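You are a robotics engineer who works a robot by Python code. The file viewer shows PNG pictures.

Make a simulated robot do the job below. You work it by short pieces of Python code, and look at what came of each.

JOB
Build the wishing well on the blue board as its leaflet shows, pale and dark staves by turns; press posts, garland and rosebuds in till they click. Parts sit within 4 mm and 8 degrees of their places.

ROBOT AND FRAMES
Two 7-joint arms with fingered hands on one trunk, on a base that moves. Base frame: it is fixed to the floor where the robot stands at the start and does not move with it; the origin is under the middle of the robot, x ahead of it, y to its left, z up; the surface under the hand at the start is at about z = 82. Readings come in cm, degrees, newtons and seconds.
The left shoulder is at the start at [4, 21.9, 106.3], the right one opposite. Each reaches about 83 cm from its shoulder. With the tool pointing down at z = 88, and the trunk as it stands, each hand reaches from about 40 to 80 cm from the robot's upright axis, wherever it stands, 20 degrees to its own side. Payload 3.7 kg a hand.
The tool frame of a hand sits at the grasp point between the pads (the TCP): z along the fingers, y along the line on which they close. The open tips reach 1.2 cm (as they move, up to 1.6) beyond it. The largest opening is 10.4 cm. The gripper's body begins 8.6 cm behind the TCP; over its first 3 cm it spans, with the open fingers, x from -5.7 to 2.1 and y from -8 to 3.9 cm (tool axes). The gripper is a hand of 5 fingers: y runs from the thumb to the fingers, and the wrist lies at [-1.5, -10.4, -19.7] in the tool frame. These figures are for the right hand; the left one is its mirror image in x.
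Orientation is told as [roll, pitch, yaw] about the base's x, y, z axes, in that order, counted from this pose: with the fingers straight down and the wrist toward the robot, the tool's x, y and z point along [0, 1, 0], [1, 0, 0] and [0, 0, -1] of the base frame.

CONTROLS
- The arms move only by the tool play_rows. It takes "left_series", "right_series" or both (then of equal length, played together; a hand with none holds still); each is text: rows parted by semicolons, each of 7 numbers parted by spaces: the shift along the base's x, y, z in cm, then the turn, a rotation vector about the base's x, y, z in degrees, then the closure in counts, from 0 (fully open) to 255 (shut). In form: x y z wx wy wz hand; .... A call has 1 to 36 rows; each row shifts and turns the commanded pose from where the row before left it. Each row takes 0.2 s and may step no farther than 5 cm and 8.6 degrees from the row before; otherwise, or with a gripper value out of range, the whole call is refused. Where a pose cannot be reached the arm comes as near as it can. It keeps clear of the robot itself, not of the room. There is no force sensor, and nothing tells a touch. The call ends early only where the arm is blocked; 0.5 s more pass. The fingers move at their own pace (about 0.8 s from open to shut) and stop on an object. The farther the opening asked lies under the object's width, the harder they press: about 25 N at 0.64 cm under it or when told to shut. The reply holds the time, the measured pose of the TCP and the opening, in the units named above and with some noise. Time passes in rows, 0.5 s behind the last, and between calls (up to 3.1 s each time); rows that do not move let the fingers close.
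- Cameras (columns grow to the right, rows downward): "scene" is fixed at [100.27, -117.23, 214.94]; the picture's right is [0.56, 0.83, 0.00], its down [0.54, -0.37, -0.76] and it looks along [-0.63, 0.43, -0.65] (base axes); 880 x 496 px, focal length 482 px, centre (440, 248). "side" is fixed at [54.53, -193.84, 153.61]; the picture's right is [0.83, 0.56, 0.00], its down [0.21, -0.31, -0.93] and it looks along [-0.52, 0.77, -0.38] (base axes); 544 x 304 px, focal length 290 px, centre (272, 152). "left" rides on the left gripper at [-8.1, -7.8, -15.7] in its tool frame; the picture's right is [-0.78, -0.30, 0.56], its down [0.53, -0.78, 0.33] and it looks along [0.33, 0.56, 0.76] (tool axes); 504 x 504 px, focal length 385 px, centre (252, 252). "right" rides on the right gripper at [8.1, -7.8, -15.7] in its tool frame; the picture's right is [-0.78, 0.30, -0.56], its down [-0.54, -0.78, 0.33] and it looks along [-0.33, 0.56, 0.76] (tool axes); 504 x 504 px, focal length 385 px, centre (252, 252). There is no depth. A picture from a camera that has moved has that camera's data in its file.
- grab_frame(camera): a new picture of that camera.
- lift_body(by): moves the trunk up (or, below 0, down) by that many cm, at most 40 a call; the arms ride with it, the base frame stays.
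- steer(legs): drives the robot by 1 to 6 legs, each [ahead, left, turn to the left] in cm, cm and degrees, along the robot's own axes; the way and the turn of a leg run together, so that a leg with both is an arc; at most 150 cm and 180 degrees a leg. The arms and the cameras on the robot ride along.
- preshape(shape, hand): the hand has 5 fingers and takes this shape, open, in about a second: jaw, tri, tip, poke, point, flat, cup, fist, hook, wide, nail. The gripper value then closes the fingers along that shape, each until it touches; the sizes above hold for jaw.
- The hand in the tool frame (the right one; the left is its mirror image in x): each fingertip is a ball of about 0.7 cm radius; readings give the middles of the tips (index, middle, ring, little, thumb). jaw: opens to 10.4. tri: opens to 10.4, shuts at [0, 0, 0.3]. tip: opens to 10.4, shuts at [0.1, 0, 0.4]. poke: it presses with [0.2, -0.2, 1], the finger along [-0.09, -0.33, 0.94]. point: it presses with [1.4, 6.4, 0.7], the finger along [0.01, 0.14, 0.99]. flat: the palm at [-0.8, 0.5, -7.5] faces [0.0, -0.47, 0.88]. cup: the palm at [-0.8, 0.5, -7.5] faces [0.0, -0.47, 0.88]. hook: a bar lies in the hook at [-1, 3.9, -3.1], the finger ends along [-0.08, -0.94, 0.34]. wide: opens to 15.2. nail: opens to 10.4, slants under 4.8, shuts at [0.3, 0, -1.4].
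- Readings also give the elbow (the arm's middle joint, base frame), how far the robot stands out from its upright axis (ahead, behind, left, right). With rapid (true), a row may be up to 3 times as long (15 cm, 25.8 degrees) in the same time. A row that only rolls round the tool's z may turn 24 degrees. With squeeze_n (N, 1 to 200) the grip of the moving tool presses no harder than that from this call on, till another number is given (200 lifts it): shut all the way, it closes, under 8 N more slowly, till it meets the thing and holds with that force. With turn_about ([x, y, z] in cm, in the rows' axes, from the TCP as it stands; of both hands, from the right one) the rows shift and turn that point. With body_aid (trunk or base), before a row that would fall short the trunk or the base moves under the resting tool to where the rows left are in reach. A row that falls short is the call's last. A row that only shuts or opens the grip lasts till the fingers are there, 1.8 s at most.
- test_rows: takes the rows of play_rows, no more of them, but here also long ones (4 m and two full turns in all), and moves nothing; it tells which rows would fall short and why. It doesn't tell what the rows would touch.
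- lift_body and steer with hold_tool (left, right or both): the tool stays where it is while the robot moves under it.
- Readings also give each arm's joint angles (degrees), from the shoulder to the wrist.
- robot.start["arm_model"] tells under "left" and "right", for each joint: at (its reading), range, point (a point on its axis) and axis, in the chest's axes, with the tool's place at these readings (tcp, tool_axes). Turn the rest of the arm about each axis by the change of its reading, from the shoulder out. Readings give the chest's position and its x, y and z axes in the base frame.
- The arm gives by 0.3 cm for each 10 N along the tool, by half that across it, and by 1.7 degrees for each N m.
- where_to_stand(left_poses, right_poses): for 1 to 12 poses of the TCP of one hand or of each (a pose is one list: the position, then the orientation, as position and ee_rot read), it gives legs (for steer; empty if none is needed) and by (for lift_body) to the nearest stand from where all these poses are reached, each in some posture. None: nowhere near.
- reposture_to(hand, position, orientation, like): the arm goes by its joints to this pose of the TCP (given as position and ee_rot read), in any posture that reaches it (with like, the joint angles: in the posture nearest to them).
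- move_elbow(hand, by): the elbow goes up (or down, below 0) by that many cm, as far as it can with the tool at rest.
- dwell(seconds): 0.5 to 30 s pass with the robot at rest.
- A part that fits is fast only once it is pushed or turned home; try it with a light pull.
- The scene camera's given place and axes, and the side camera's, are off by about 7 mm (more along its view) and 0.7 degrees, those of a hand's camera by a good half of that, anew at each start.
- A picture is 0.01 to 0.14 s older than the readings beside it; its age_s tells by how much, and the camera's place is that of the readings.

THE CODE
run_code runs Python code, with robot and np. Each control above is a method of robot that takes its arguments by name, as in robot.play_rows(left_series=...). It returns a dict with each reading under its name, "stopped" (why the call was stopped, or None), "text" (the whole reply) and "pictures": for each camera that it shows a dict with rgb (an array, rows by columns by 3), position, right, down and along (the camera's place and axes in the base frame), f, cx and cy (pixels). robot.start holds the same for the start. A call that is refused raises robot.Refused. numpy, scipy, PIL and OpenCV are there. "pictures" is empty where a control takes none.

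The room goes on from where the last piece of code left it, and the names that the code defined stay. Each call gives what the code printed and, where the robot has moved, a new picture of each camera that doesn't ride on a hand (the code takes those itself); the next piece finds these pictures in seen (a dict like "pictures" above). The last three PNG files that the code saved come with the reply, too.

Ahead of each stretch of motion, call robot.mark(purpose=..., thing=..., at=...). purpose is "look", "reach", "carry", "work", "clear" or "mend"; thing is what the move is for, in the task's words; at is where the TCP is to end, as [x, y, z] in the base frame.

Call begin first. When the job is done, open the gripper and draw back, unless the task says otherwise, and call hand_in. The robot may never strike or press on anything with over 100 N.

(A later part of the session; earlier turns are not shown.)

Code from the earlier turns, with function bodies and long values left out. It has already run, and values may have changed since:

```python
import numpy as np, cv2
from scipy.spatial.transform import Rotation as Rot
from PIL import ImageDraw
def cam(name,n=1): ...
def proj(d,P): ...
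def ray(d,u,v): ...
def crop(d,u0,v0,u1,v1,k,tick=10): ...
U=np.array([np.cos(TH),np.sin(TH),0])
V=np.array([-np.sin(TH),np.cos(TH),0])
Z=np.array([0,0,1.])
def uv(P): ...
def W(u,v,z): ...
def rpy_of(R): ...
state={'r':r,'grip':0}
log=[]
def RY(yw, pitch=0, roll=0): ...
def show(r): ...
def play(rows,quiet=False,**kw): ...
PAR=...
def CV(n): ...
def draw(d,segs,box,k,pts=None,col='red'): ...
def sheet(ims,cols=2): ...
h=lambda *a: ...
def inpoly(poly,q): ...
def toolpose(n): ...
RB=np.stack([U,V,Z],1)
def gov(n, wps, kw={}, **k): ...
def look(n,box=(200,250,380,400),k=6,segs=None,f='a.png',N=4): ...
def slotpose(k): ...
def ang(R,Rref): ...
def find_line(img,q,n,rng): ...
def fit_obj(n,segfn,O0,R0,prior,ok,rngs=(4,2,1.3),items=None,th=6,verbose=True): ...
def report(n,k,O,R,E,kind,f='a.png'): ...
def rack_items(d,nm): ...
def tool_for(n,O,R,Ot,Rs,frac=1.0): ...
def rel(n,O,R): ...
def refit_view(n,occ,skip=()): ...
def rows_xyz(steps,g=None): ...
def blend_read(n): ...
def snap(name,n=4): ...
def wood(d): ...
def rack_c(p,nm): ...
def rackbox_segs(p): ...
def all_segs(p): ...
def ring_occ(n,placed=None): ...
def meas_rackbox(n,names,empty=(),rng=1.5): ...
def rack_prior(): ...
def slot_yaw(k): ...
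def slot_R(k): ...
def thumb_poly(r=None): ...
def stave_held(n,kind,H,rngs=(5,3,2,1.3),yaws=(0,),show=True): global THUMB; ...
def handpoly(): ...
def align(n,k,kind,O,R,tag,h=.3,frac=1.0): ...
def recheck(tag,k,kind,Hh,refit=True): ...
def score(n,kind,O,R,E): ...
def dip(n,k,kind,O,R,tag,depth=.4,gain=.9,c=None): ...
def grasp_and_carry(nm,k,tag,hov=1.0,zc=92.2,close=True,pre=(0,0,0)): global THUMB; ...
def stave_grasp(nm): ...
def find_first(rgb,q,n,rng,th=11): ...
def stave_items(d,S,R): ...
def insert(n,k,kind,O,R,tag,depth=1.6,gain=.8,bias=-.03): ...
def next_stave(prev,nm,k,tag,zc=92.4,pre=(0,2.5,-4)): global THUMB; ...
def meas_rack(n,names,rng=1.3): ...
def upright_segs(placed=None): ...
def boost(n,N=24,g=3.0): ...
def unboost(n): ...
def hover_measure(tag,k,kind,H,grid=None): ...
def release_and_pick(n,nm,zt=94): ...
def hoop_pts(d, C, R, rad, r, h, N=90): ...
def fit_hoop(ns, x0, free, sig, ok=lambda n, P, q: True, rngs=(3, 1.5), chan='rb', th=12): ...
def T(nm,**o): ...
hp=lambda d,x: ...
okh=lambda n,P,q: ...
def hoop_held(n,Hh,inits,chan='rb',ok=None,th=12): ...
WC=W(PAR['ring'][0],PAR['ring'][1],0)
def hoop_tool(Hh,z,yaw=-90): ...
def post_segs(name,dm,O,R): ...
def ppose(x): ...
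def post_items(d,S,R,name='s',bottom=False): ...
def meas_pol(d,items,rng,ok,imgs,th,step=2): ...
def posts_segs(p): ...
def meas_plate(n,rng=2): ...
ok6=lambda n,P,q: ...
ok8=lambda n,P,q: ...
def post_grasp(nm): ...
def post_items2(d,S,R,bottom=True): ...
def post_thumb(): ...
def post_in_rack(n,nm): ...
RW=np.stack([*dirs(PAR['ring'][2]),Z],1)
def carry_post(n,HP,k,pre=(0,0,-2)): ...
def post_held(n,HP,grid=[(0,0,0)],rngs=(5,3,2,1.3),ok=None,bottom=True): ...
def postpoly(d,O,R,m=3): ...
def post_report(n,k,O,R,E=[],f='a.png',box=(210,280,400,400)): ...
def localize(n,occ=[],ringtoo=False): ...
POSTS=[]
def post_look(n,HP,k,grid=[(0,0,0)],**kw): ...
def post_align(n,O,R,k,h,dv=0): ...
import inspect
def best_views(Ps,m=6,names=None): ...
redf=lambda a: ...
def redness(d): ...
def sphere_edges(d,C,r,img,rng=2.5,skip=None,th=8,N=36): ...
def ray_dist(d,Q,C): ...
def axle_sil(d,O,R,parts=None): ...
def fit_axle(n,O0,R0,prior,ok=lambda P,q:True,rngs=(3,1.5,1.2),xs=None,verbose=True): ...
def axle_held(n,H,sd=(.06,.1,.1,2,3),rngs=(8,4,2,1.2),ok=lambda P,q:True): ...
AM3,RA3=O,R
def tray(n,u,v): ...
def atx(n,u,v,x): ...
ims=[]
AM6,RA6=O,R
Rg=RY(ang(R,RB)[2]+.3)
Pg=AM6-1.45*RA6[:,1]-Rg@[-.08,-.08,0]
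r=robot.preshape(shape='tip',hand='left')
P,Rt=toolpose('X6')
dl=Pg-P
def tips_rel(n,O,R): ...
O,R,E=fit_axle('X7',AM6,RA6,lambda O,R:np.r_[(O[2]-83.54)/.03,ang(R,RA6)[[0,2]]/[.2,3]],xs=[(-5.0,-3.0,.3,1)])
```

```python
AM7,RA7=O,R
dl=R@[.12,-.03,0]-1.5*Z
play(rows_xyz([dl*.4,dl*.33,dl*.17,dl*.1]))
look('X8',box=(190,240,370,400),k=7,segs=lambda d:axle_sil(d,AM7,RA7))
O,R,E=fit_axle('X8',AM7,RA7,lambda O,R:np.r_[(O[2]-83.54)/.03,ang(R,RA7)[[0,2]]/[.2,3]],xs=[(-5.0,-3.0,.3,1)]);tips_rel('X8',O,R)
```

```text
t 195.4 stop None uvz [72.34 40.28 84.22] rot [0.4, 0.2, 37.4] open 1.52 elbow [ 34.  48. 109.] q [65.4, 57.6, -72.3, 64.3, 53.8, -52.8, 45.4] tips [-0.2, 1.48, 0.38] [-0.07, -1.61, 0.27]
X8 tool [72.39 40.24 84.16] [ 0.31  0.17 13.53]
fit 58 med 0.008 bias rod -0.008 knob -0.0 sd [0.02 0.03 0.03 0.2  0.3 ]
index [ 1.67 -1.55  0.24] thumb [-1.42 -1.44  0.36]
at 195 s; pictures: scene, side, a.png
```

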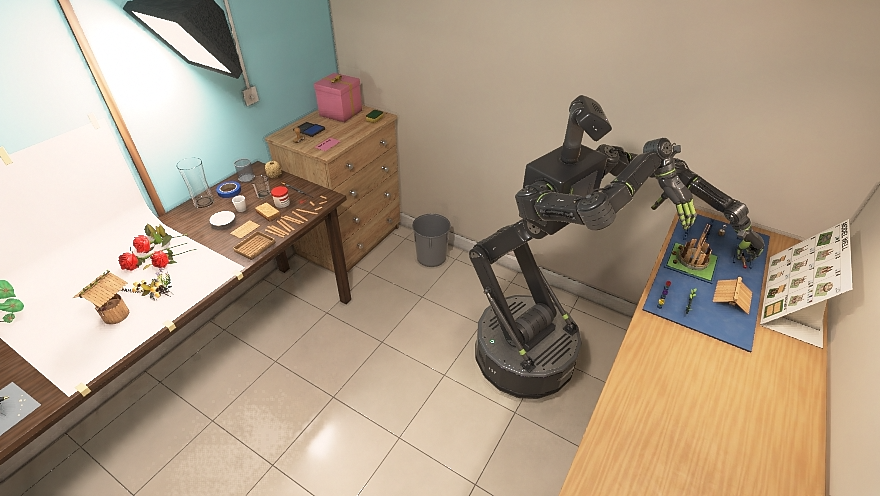

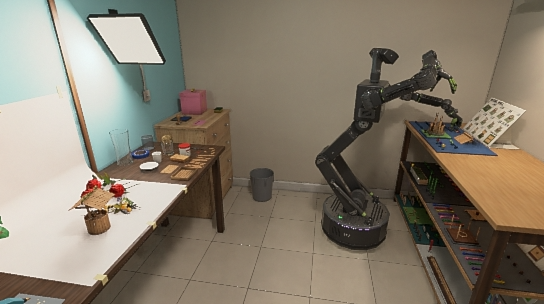

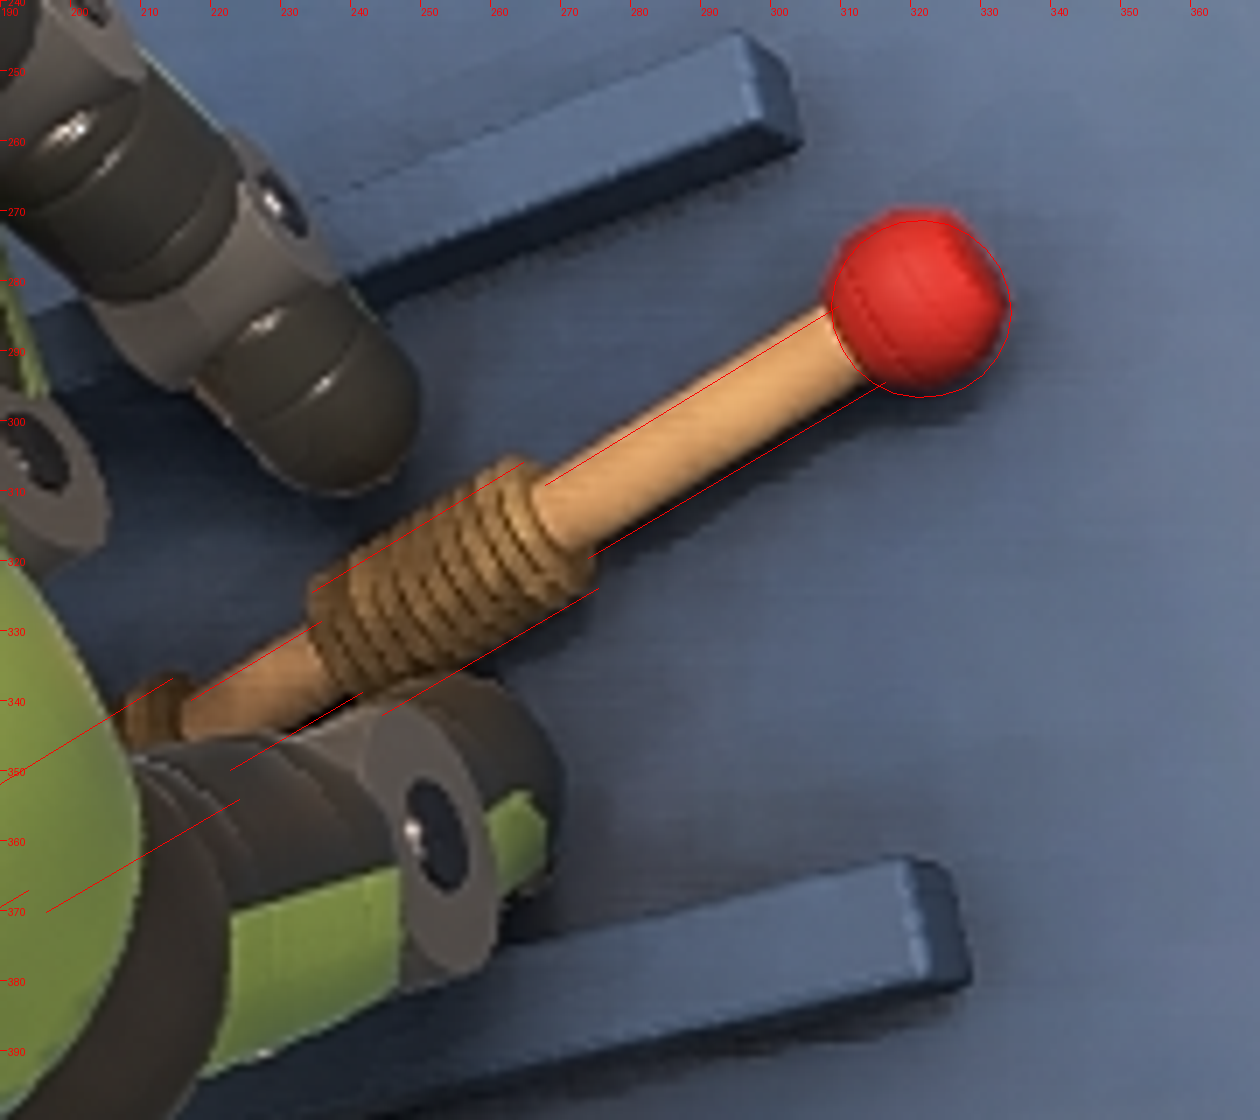

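```python
AM8,RA8=O,R
play([[0,0,0,0,0,0,250]],squeeze_n=3)
look('X9',f=None)
XS=[(-5.0,-3.0,.3,1)]
O,R,E=fit_axle('X9',AM8,RA8,lambda O,R:np.r_[(O[2]-83.54)/.05,ang(R,RA8)[[0,2]]/[.4,5]],xs=XS,rngs=(6,3,1.5,1.2));tips_rel('X9',O,R);print(RA8.T@(O-AM8),ang(R,RA8))
d=CV('X9');draw(d,axle_sil(d,O,R),(190,240,370,400),7,E).save('a.png')
```

```text
t 196.5 stop None uvz [72.34 40.28 84.24] rot [0.3, 0.1, 37.4] open 0.42 elbow [ 34.  48. 109.] q [65.4, 57.6, -72.3, 64.4, 53.7, -52.8, 45.5] tips [-0.16, 1.15, 0.54] [0.02, -0.97, 0.29]
X9 tool [72.4  40.24 84.18] [ 0.28  0.08 13.54]
fit 58 med 0.009 bias rod -0.01 knob -0.001 sd [0.03 0.03 0.05 0.39 0.34]
index [ 1.12 -1.52  0.12] thumb [-1.   -1.38  0.37]
[ 0.23531184  0.02592489 -0.01046485] [ 7.41433558e-02 -2.42661587e-19 -6.01325457e-01]
at 197 s; pictures: scene, side, a.png
```

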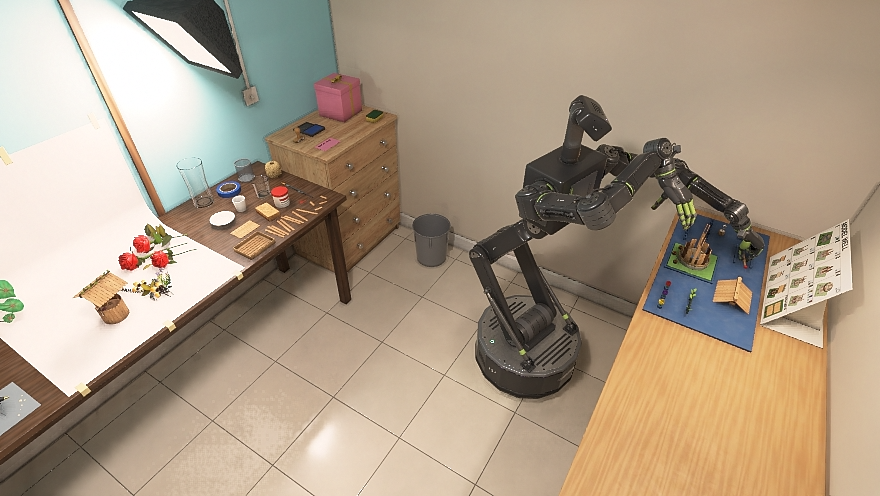

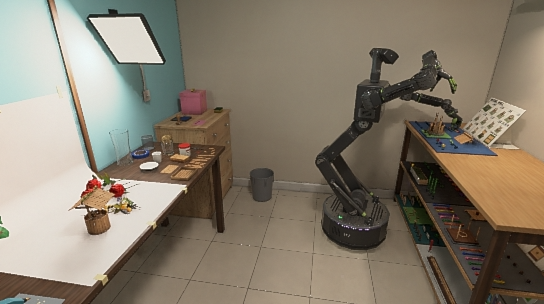

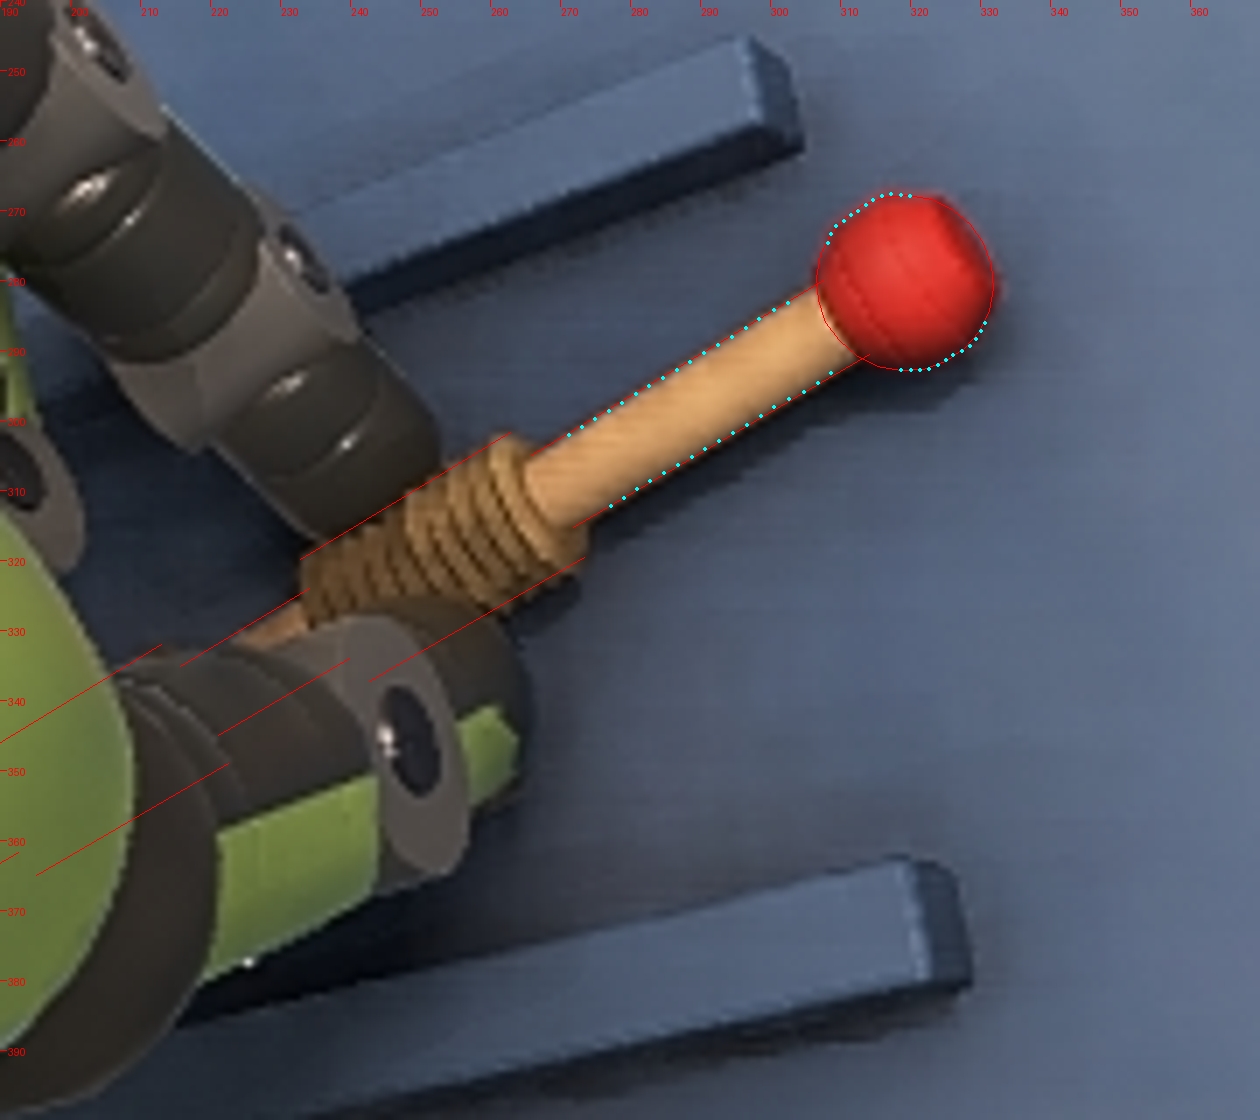

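```python
HA=rel('X9',O,R)
robot.mark(purpose='carry',thing='axle',at=W(54.8,26.6,95.7).tolist())
play(rows_xyz([.3*Z,.6*Z,.7*Z,.4*Z]))
look('X10',f=None)
def axle_held(n,H,sd=(.06,.08,.08,3,3),rngs=(8,4,2,1.2),ok=lambda P,q:True,xp=-1.45):
    Pt,Rt=toolpose(n);Op,Rp=Pt+Rt@H[0],Rt@H[1];pin=Op+xp*Rp[:,1]
    O,R,E=fit_axle(n,Op,Rp,lambda O,R:np.r_[Rp.T@(O+xp*R[:,1]-pin)/sd[:3],ang(R,Rp)[[0,2]]/sd[3:]],rngs=rngs,ok=ok,xs=[(-5.0,-3.0,.3,1),(-2.65,-2.2,.53,.4)]);print('change',(Rp.T@(O+xp*R[:,1]-pin)).round(2),ang(R,Rp).round(1),'at',uv(O).round(2))
    d=CV(n);state['im']=draw(d,axle_sil(d,O,R),(190,240,370,400),7,E);return O,R,rel(n,O,R)
try:
    O,R,HA2=axle_held('X10',HA);state['im'].save('a.png')
except Exception as ex:
    print(ex);crop(CV('X10'),190,240,400,400,6).save('a.png')
```

```text
t 197.6 stop None uvz [72.16 40.23 86.05] rot [0.4, 0.2, 37.4] open 0.41 elbow [ 34.  48. 109.] q [66.9, 58.5, -71.5, 66.0, 54.3, -55.4, 44.8] tips [-0.18, 1.06, 0.59] [0.02, -0.97, 0.29]
X10 tool [72.25 40.22 86.05] [ 0.29  0.18 13.45]
fit 66 med 0.01 bias rod -0.007 knob 0.018 sd [0.05 0.04 0.09 1.75 0.84]
change [-0.06 -0.01 -0.03] [-2.9  0.  -1.5] at [71.96 41.55 85.29]
at 198 s; pictures: scene, side, a.png
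```

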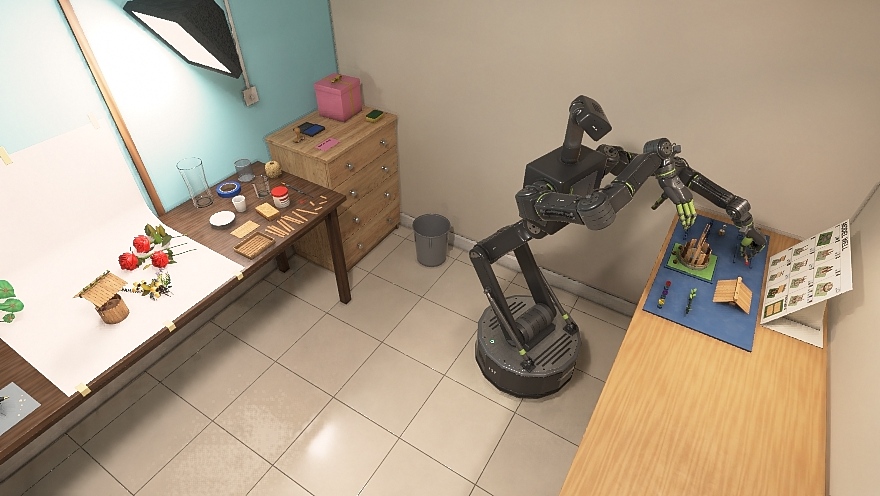

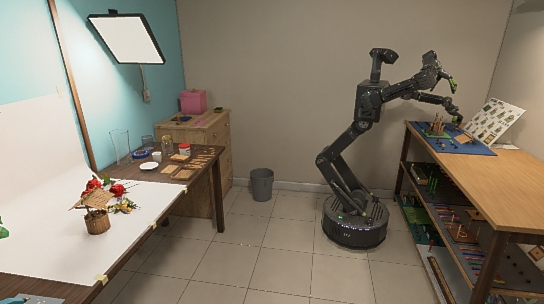

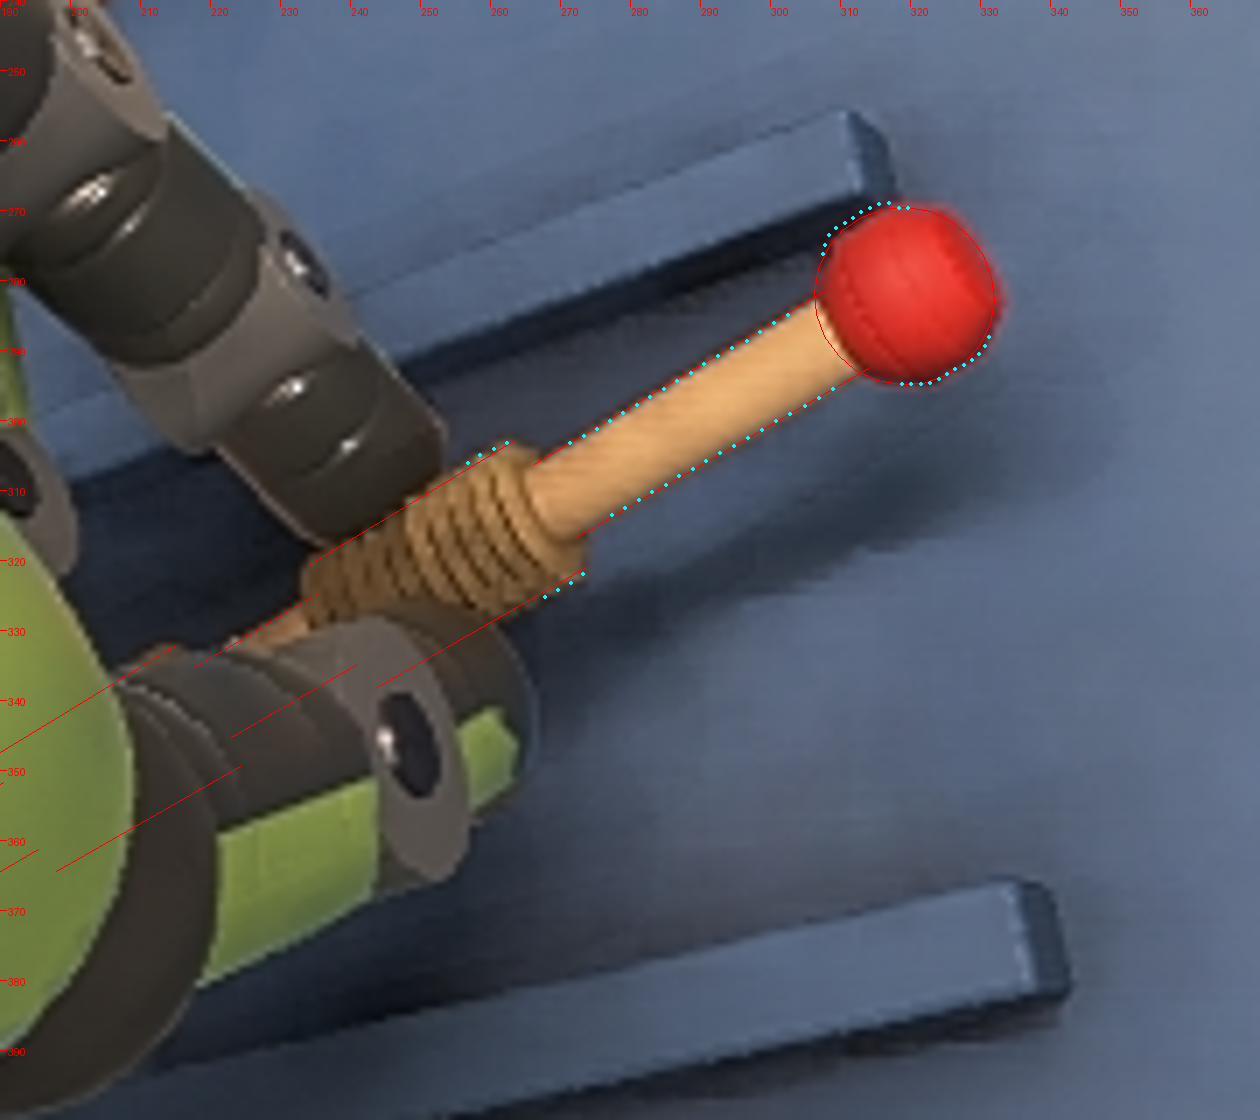

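```python
snap('X10b');O,R,HA2=axle_held('X10b',HA,sd=(.06,.08,.08,1.5,3))
Pt,Rt=tool_for('X10b',O,R,WC+100.3*Z,RW);P=toolpose('X10b')[0];print(uv(Pt),rpy_of(Rt))
gov('X10b',[(P+4*Z,None,None),([P[0]-2*U[0],P[1]-2*U[1],Pt[2]+1.5],None,None),([Pt[0],Pt[1],Pt[2]+1.5],Rt,None),(Pt,None,None)],vmax=3.2,blend=4,acc=.9)
look('X11',f=None,N=6)
try:
    O,R,HA3=axle_held('X11',HA2,sd=(.06,.08,.08,2,2))
except Exception as ex:
    print(ex)
d=CV('X11');pp=[post_segs('s',PAR['pd'],slotpose(j)[0]-1.68*Z,RW) for j in POSTS]
draw(d,axle_sil(d,O,R)+[it[1:3] for S in pp for it in post_items2(d,S,RW,False)],(180,240,420,410),6).save('a.png')
```

```text
fit 65 med 0.008 bias rod -0.006 knob 0.02 sd [0.04 0.04 0.08 1.27 0.63]
change [-0.06  0.01 -0.02] [-1.1  0.  -0.8] at [71.94 41.58 85.35]
[ 54.76639236  26.66378929 100.97808504] [ 1.23545478  0.05629145 26.01823365]
t 201.3 stop None uvz [ 54.78  26.6  101.  ] rot [1.0, -0.1, 25.8] open 0.37 elbow [ 30.  53. 114.] q [80.3, 70.2, -68.3, 120.0, 59.0, -87.8, 64.0] tips [-0.14, 1.11, 0.47] [-0.16, -1.03, 0.29]
X11 tool [ 54.81  26.63 101.01] [ 1.05 -0.12  1.92]
fit 48 med 0.008 bias rod -0.006 knob -0.011 sd [0.04 0.03 0.08 1.44 0.74]
change [ 0.    0.   -0.05] [ 1.2 -0.   2. ] at [ 54.73  28.03 100.31]
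at 201 s; pictures: scene, side, a.png
```

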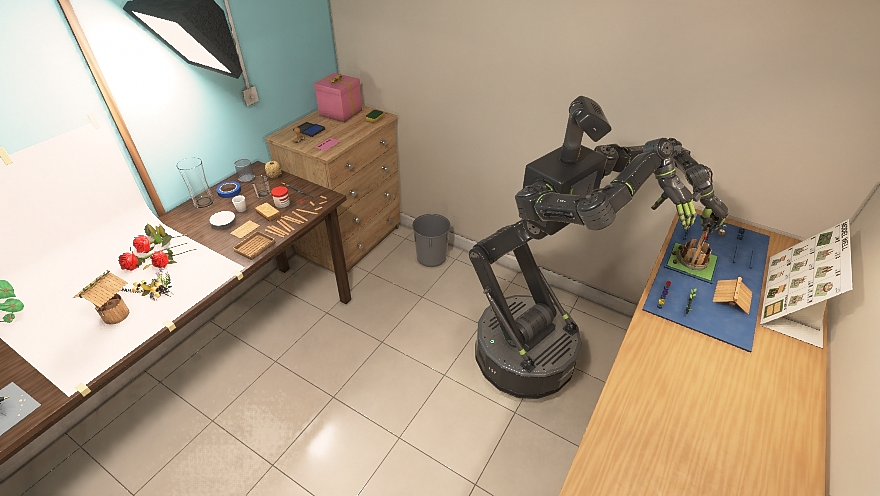

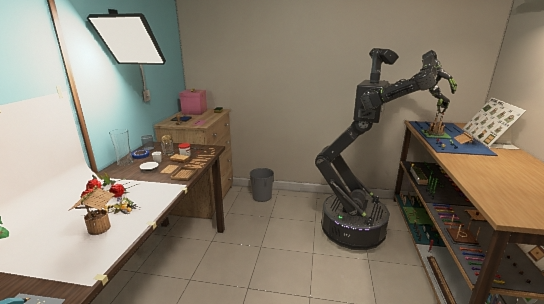

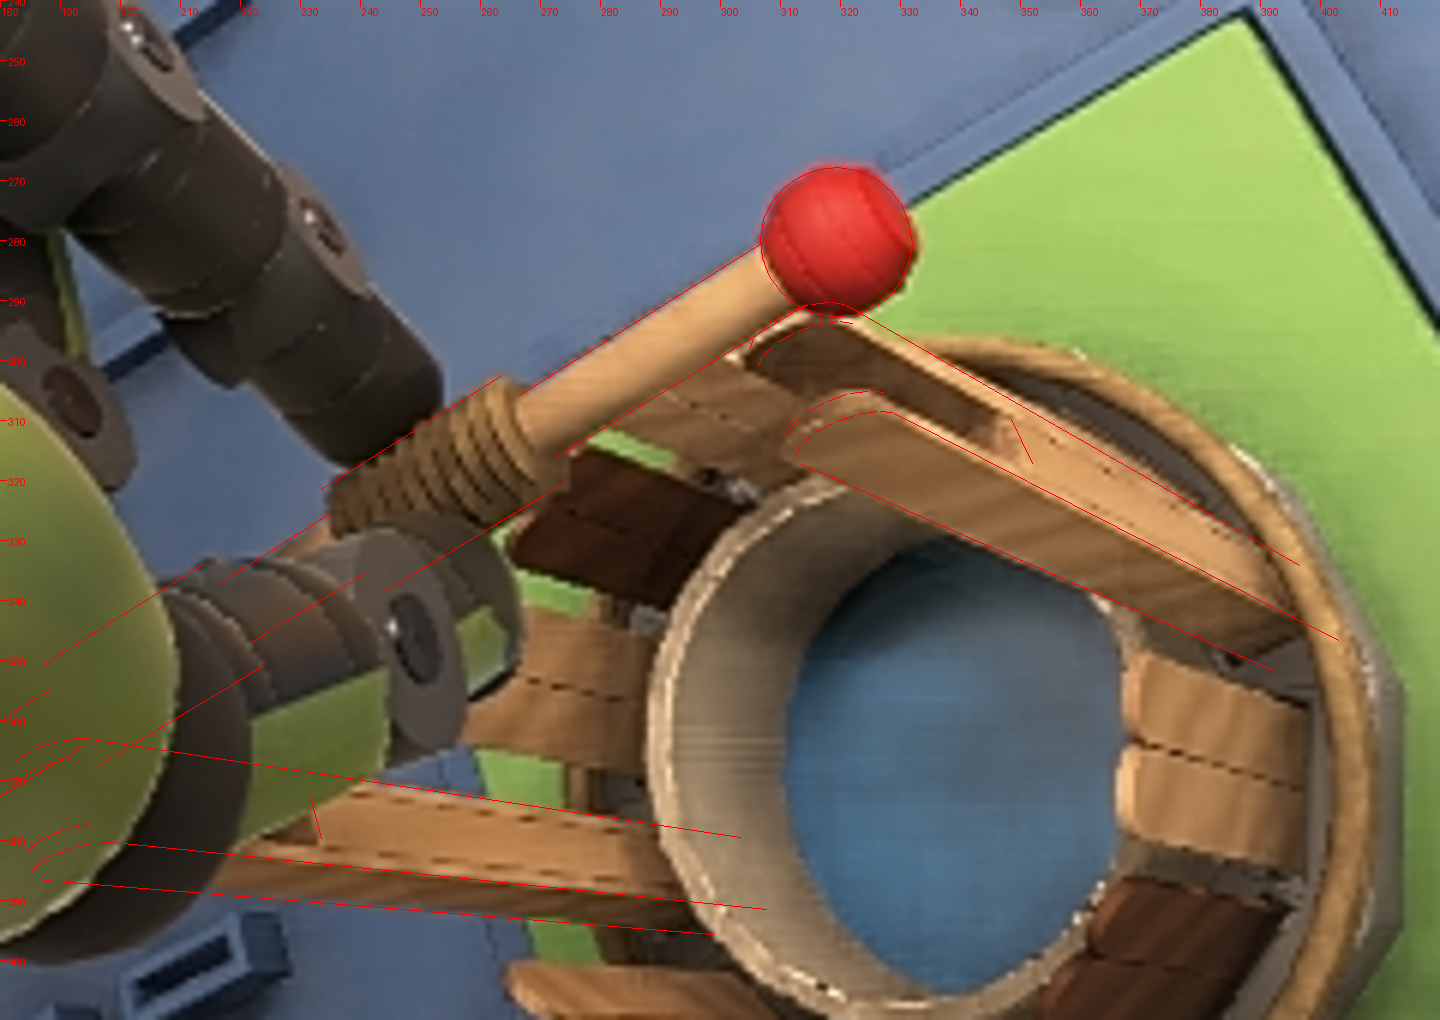

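```python
def axpoly(d,O,R,m=18):
    q=proj(d,np.array([O-6.6*R[:,1],O+6.6*R[:,1]]));t=(q[1]-q[0]);t/=np.linalg.norm(t);nn=np.array([-t[1],t[0]]);return np.array([q[0]+m*nn,q[1]+m*nn,q[1]-m*nn,q[0]-m*nn])
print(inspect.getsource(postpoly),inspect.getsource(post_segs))
localize('X11',[axpoly(d,O,R)]+[postpoly(d,slotpose(j)[0]-1.7*Z,RW,5) for j in POSTS])
O,R,HA3=axle_held('X11',HA,sd=(.06,.08,.08,1.5,2));d=CV('X11');ap=axpoly(d,O,R,15);tp=thumb_poly();hpoly=handpoly()
PF={}
for j in POSTS:
    O0=slotpose(j)[0]-1.68*Z
    Op,Rp,E=fit_obj('X11',lambda O,R:post_segs('s',PAR['pd'],O,R),O0,RW,lambda O,R:np.r_[(O-O0)/[.04,.04,.05],ang(R,RW)/[.4,.4,2]],lambda P,q:P[2]>(87 if j==9 else 90) and not inpoly(tp,q) and not inpoly(ap,q) and not inpoly(hpoly,q),rngs=(3,2,1.3),items=lambda d,S,R:post_items2(d,S,R,False),th=8)
    PF[j]=(Op,Rp);print(j,'foot',uv(Op).round(2),'top',uv(Op+14.93*Rp[:,2]).round(2),ang(Rp,RW).round(1))
print('axle ends',uv(O-4.6*R[:,1]).round(2),uv(O+4.6*R[:,1]).round(2),ang(R,RW).round(1))
draw(d,axle_sil(d,O,R)+[it[1:3] for j in PF for it in post_items2(d,post_segs('s',PAR['pd'],*PF[j]),PF[j][1],False)],(180,240,420,410),6).save('a.png')
s=cam('scene',8);crop(s,675,215,735,275,14).save('b.png')
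```

```text
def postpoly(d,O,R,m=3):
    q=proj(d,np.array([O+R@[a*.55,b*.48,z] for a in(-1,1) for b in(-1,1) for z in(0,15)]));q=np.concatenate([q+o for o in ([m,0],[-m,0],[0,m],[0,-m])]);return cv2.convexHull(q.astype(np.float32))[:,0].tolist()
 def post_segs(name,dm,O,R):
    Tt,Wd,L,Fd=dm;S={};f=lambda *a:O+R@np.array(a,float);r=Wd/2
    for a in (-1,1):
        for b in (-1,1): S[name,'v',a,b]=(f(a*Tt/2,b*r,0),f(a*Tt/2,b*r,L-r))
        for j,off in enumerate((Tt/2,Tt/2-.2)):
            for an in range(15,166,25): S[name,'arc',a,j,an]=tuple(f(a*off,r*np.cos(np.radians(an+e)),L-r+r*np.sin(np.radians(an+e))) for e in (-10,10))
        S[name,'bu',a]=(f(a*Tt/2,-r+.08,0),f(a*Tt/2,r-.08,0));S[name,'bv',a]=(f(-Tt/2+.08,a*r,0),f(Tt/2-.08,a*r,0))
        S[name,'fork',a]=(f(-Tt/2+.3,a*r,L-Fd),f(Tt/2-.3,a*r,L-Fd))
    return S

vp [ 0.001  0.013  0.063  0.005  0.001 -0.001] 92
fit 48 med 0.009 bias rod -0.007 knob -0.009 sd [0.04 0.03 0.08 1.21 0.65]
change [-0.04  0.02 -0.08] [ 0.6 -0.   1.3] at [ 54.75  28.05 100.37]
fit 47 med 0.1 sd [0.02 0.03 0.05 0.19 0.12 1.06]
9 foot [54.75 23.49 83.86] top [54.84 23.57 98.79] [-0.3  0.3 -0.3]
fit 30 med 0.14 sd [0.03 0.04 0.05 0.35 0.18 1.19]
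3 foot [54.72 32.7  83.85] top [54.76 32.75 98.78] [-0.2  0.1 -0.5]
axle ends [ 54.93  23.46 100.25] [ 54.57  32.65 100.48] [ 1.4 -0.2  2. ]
at 201 s; pictures: a.png, b.png
```

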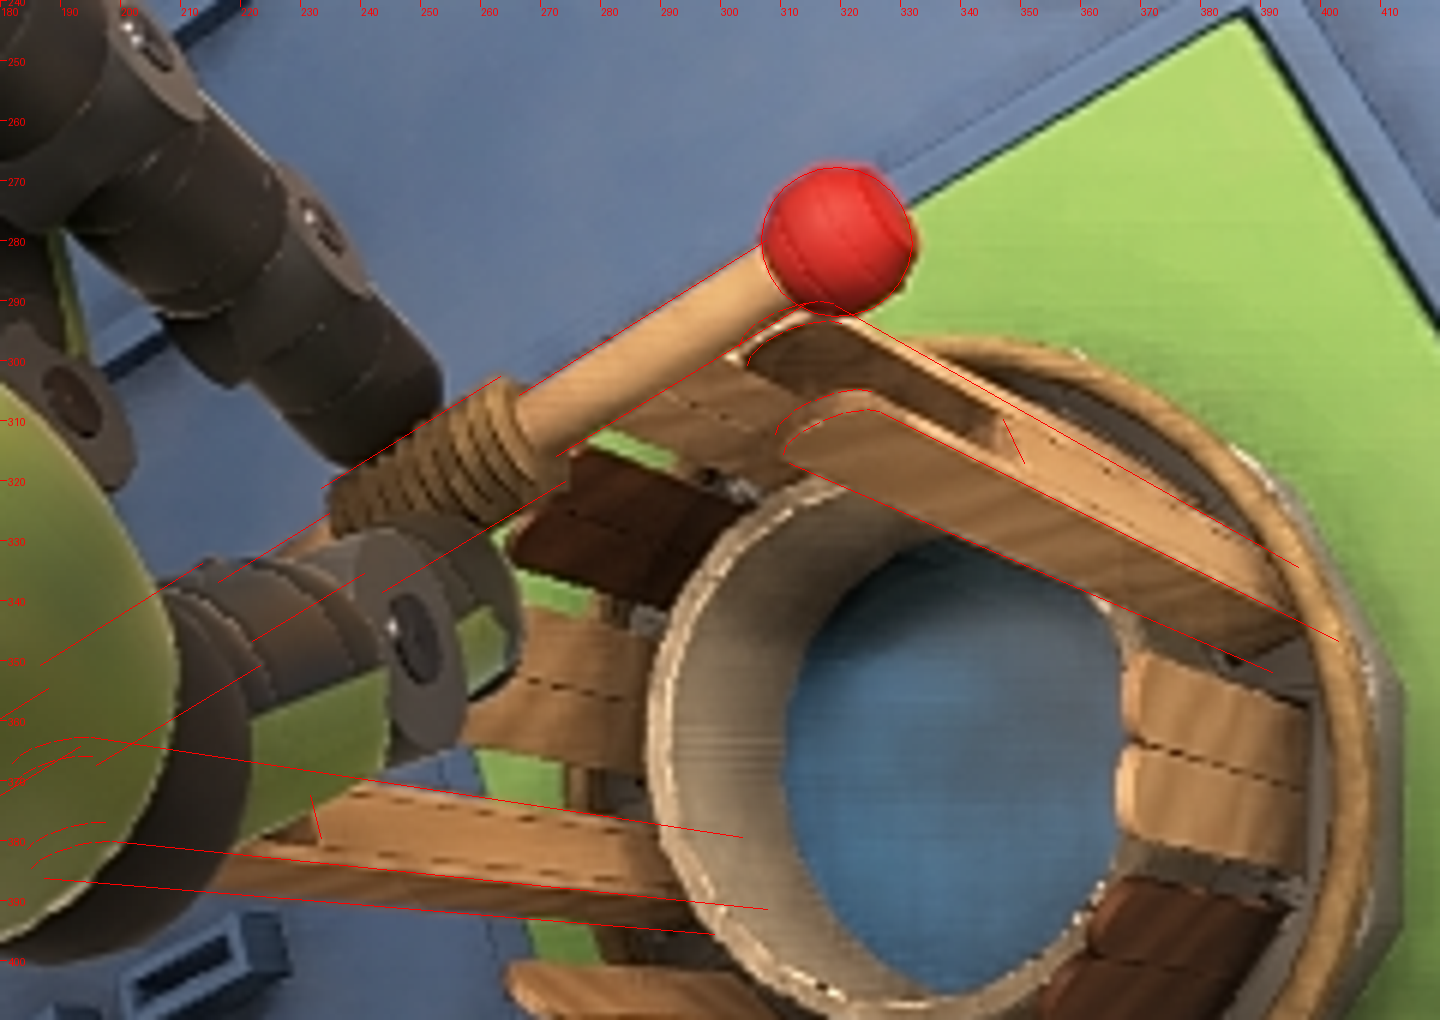

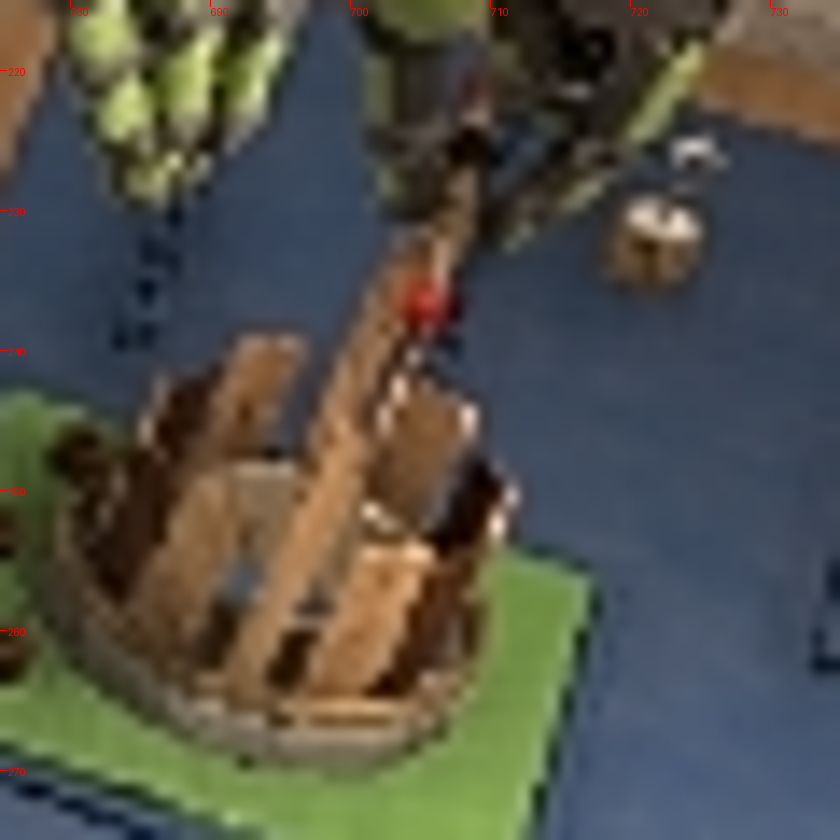

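```python
Ft=W(54.79,28.15,0);Rs=Rot.from_euler('z',24+.85,degrees=True).as_matrix()@Rot.from_euler('x',.6,degrees=True).as_matrix()
Pt,Rt=tool_for('X11',O,R,Ft+98.1*Z,Rs);P=toolpose('X11')[0]
gov('X11',[([Pt[0],Pt[1],P[2]-.8],Rt,None),(Pt-.03*U,None,None)],vmax=.7,blend=.3,acc=.5)
def axle_look(n,H):
    snap(n,6);d=CV(n);Pt,Rt=toolpose(n)
    localize(n,[axpoly(d,Pt+Rt@H[0],Rt@H[1])]+[postpoly(d,slotpose(j)[0]-1.7*Z,RW,5) for j in POSTS]);d=CV(n);pq=postpoly(d,*PF[9],1)
    O,R,H2=axle_held(n,H,sd=(.06,.08,.08,1.5,2),rngs=(4,2,1.2),ok=lambda P,q:not inpoly(pq,q))
    print('axle ends',uv(O-4.6*R[:,1]).round(2),uv(O+4.6*R[:,1]).round(2),ang(R,RW).round(1),'tool',uv(toolpose(n)[0]).round(2))
    draw(d,axle_sil(d,O,R),(180,240,420,410),6).save('a.png');return O,R,H2
O,R,HA4=axle_look('X12',HA3)
```

```text
t 202.8 stop None uvz [54.71 26.76 98.81] rot [0.4, 0.3, 24.4] open 0.24 elbow [ 30.  53. 114.] q [77.0, 71.7, -69.2, 120.3, 57.6, -83.1, 63.6] tips [-0.04, 1.03, 0.47] [0.0, -1.07, 0.31]
vp [-0.014  0.049  0.01   0.006  0.001  0.003] 88
fit 27 med 0.007 bias rod -0.008 knob -0.005 sd [0.04 0.04 0.08 1.28 0.72]
change [-0.03  0.01 -0.04] [ 0.3 -0.   0.1] at [54.76 28.17 98.05]
axle ends [54.83 23.57 97.97] [54.68 32.77 98.13] [1.  0.2 0.7] tool [54.82 26.75 98.8 ]
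at 203 s; pictures: scene, side, a.png
```

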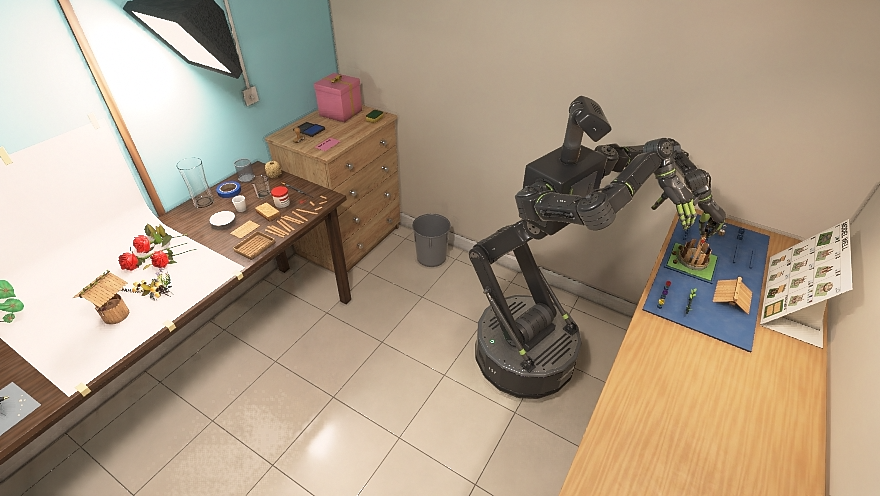

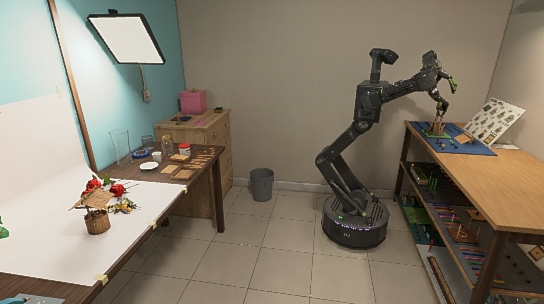

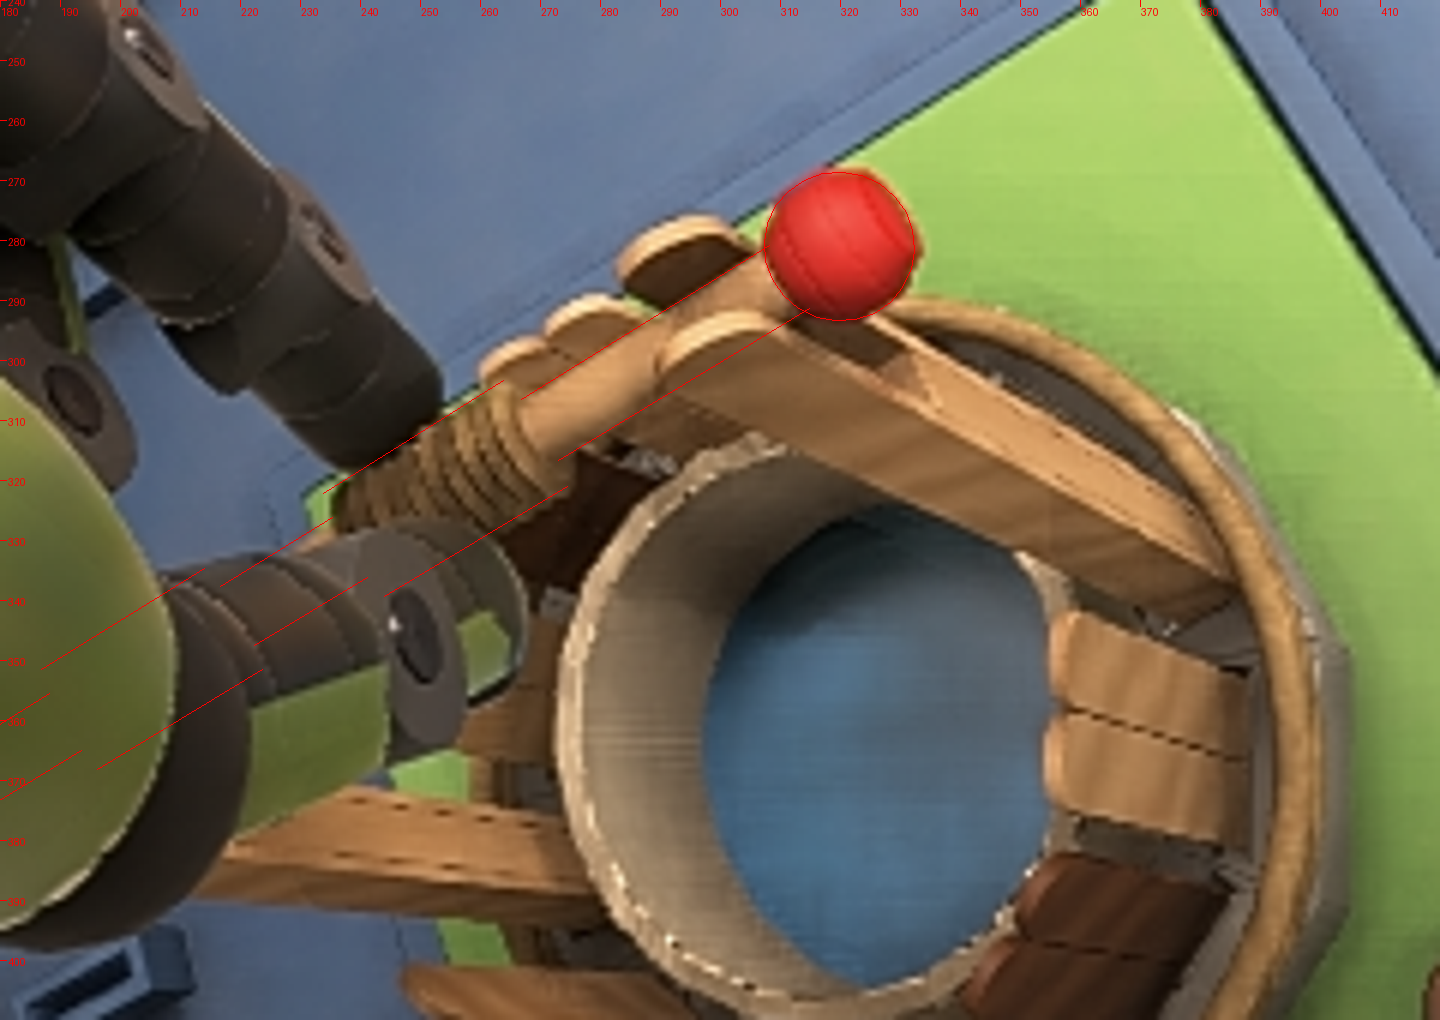

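```python
dl=-2.98*Z-.07*U-.03*V
play(rows_xyz([dl*f for f in (.12,.22,.26,.22,.12,.06)]))
O,R,HA5=axle_look('X13',HA4)
```

```text
t 204.5 stop None uvz [54.7  26.72 95.82] rot [0.4, 0.2, 24.4] open 0.35 elbow [ 29.  53. 113.] q [73.2, 72.1, -70.8, 120.5, 53.8, -79.4, 65.4] tips [-0.04, 1.03, 0.47] [0.0, -1.07, 0.31]
vp [ 0.024  0.05  -0.003  0.004 -0.004 -0.001] 91
fit 27 med 0.008 bias rod -0.012 knob -0.002 sd [0.04 0.03 0.08 1.28 0.72]
change [-0.01 -0.01 -0.03] [ 0.8 -0.  -1.7] at [54.79 28.17 95.11]
axle ends [54.72 23.57 94.96] [54.85 32.76 95.26] [ 1.8  0.1 -1. ] tool [54.82 26.76 95.87]
at 204 s; pictures: scene, side, a.png
```

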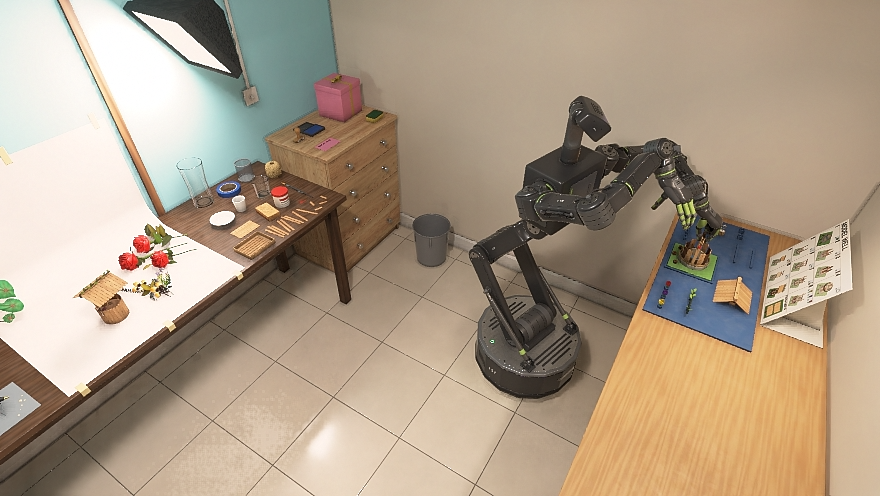

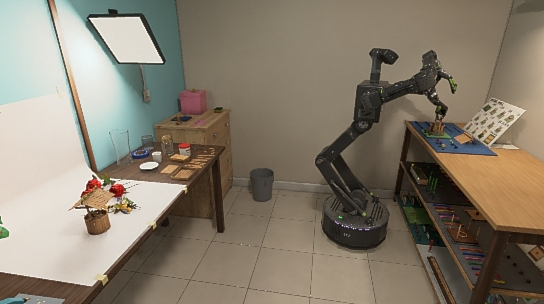

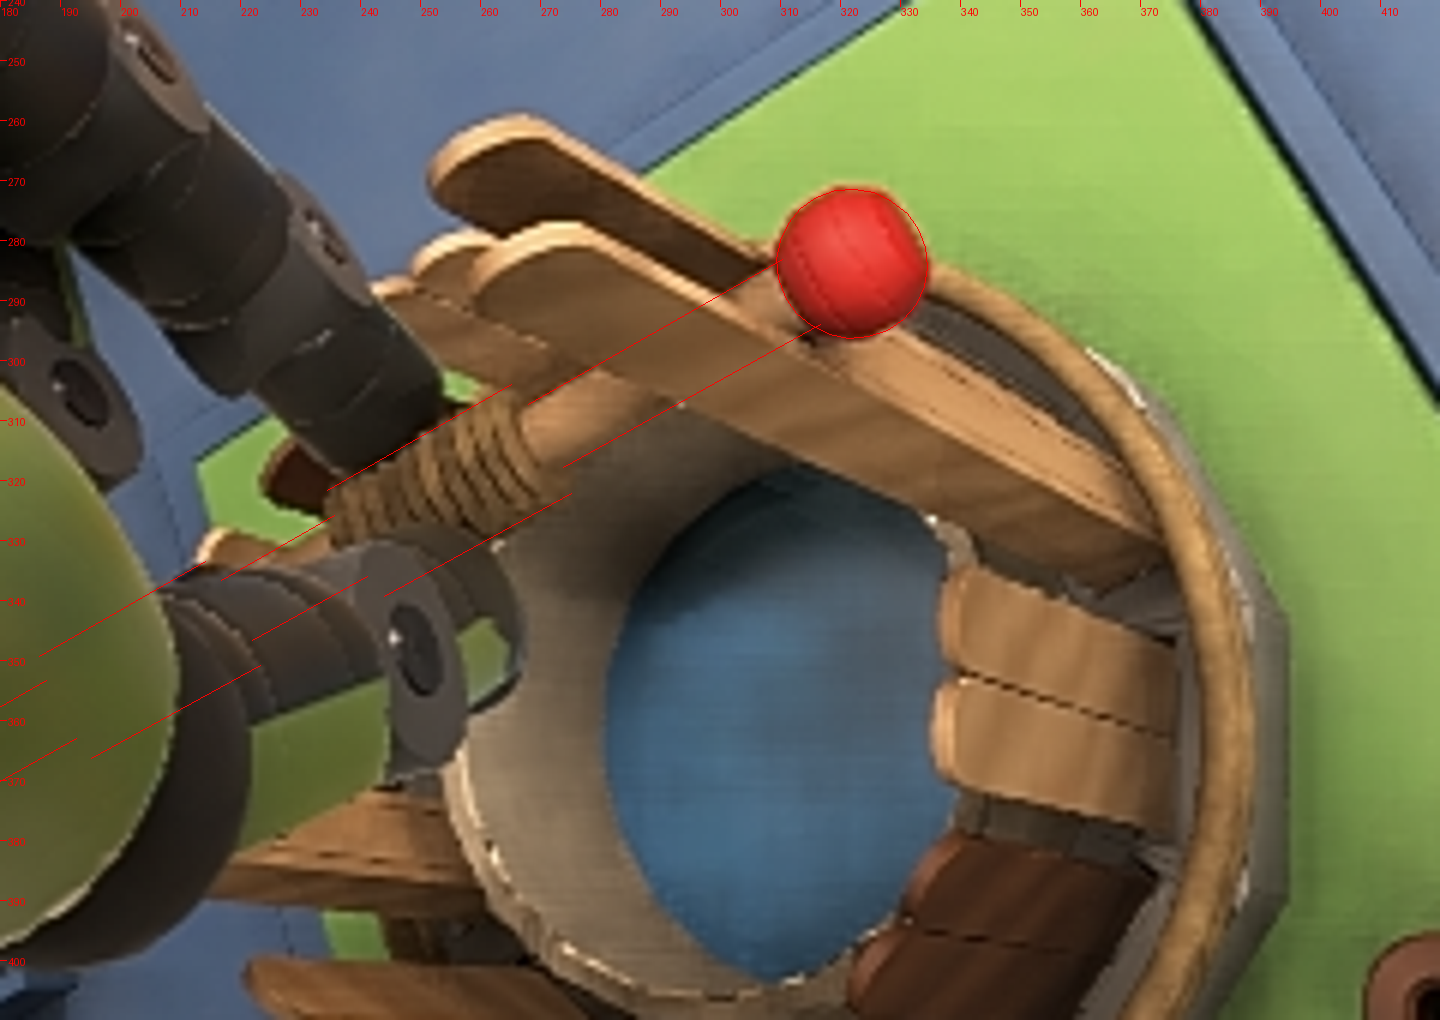

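```python
B0=W(61.75,53.72,85.5);bv=best_views([B0+2.6*Z,B0-2.5*Z,B0+1.4*V,B0-1.4*V]);print(bv[:40])
ims=[];nms=['G4c','G5c','G9c','G10c','G8','G3','H6','I6','G2c']
for n in nms:
    d=CV(n);q=proj(d,B0);D=np.linalg.norm(B0-d['position']);m=int(385*3.3/D)+1;b=(int(q[0])-m,int(q[1])-m,int(q[0])+m,int(q[1])+m)
    b=tuple(np.clip(b,0,504));im=crop(d,*b,480/(2*m));ImageDraw.Draw(im).text((20,460),n+' '+str(uv(d['position']).round(0)));ims.append(im)
sheet(ims,3).save('a.png')
```

```text
[(22.9, 'G10', [338.0, 213.0]), (23.0, 'G10c', [338.0, 213.0]), (23.8, 'G9', [277.0, 251.0]), (23.8, 'G9c', [277.0, 251.0]), (25.2, 'G8', [223.0, 288.0]), (25.3, 'G8c', [223.0, 288.0]), (27.5, 'G7', [176.0, 321.0]), (27.5, 'G7c', [176.0, 321.0]), (28.1, 'Q1', [401.0, 452.0]), (28.1, 'Q1c', [401.0, 452.0]), (28.6, 'G5', [294.0, 137.0]), (28.6, 'G5c', [294.0, 137.0]), (29.3, 'G4', [245.0, 172.0]), (29.3, 'G4c', [245.0, 172.0]), (30.5, 'G6', [140.0, 349.0]), (30.5, 'G6c', [143.0, 350.0]), (30.6, 'G3', [202.0, 203.0]), (30.6, 'G3c', [202.0, 205.0]), (32.4, 'G2', [163.0, 234.0]), (32.4, 'G2c', [163.0, 235.0]), (34.4, 'G1', [128.0, 263.0]), (34.4, 'G1c', [129.0, 263.0]), (37.9, 'L3', [183.0, 266.0]), (39.5, 'I6', [179.0, 168.0]), (40.6, 'I10', [85.0, 273.0]), (40.9, 'H6', [198.0, 184.0]), (41.8, 'I5', [40.0, 427.0]), (41.9, 'H10', [108.0, 280.0]), (42.3, 'H7', [55.0, 479.0]), (43.1, 'H5', [68.0, 428.0]), (43.7, 'Q2f', [137.0, 370.0]), (43.8, 'Q2g', [138.0, 370.0]), (44.4, 'Q2e', [144.0, 370.0]), (45.0, 'I1', [45.0, 342.0]), (45.4, 'I2', [180.0, 84.0]), (45.4, 'Q2d', [157.0, 373.0]), (45.5, 'H2c', [184.0, 84.0]), (45.8, 'H1b', [62.0, 344.0]), (45.9, 'I2c', [163.0, 103.0]), (46.1, 'H1', [63.0, 357.0])]
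at 204 s; pictures: a.png
```

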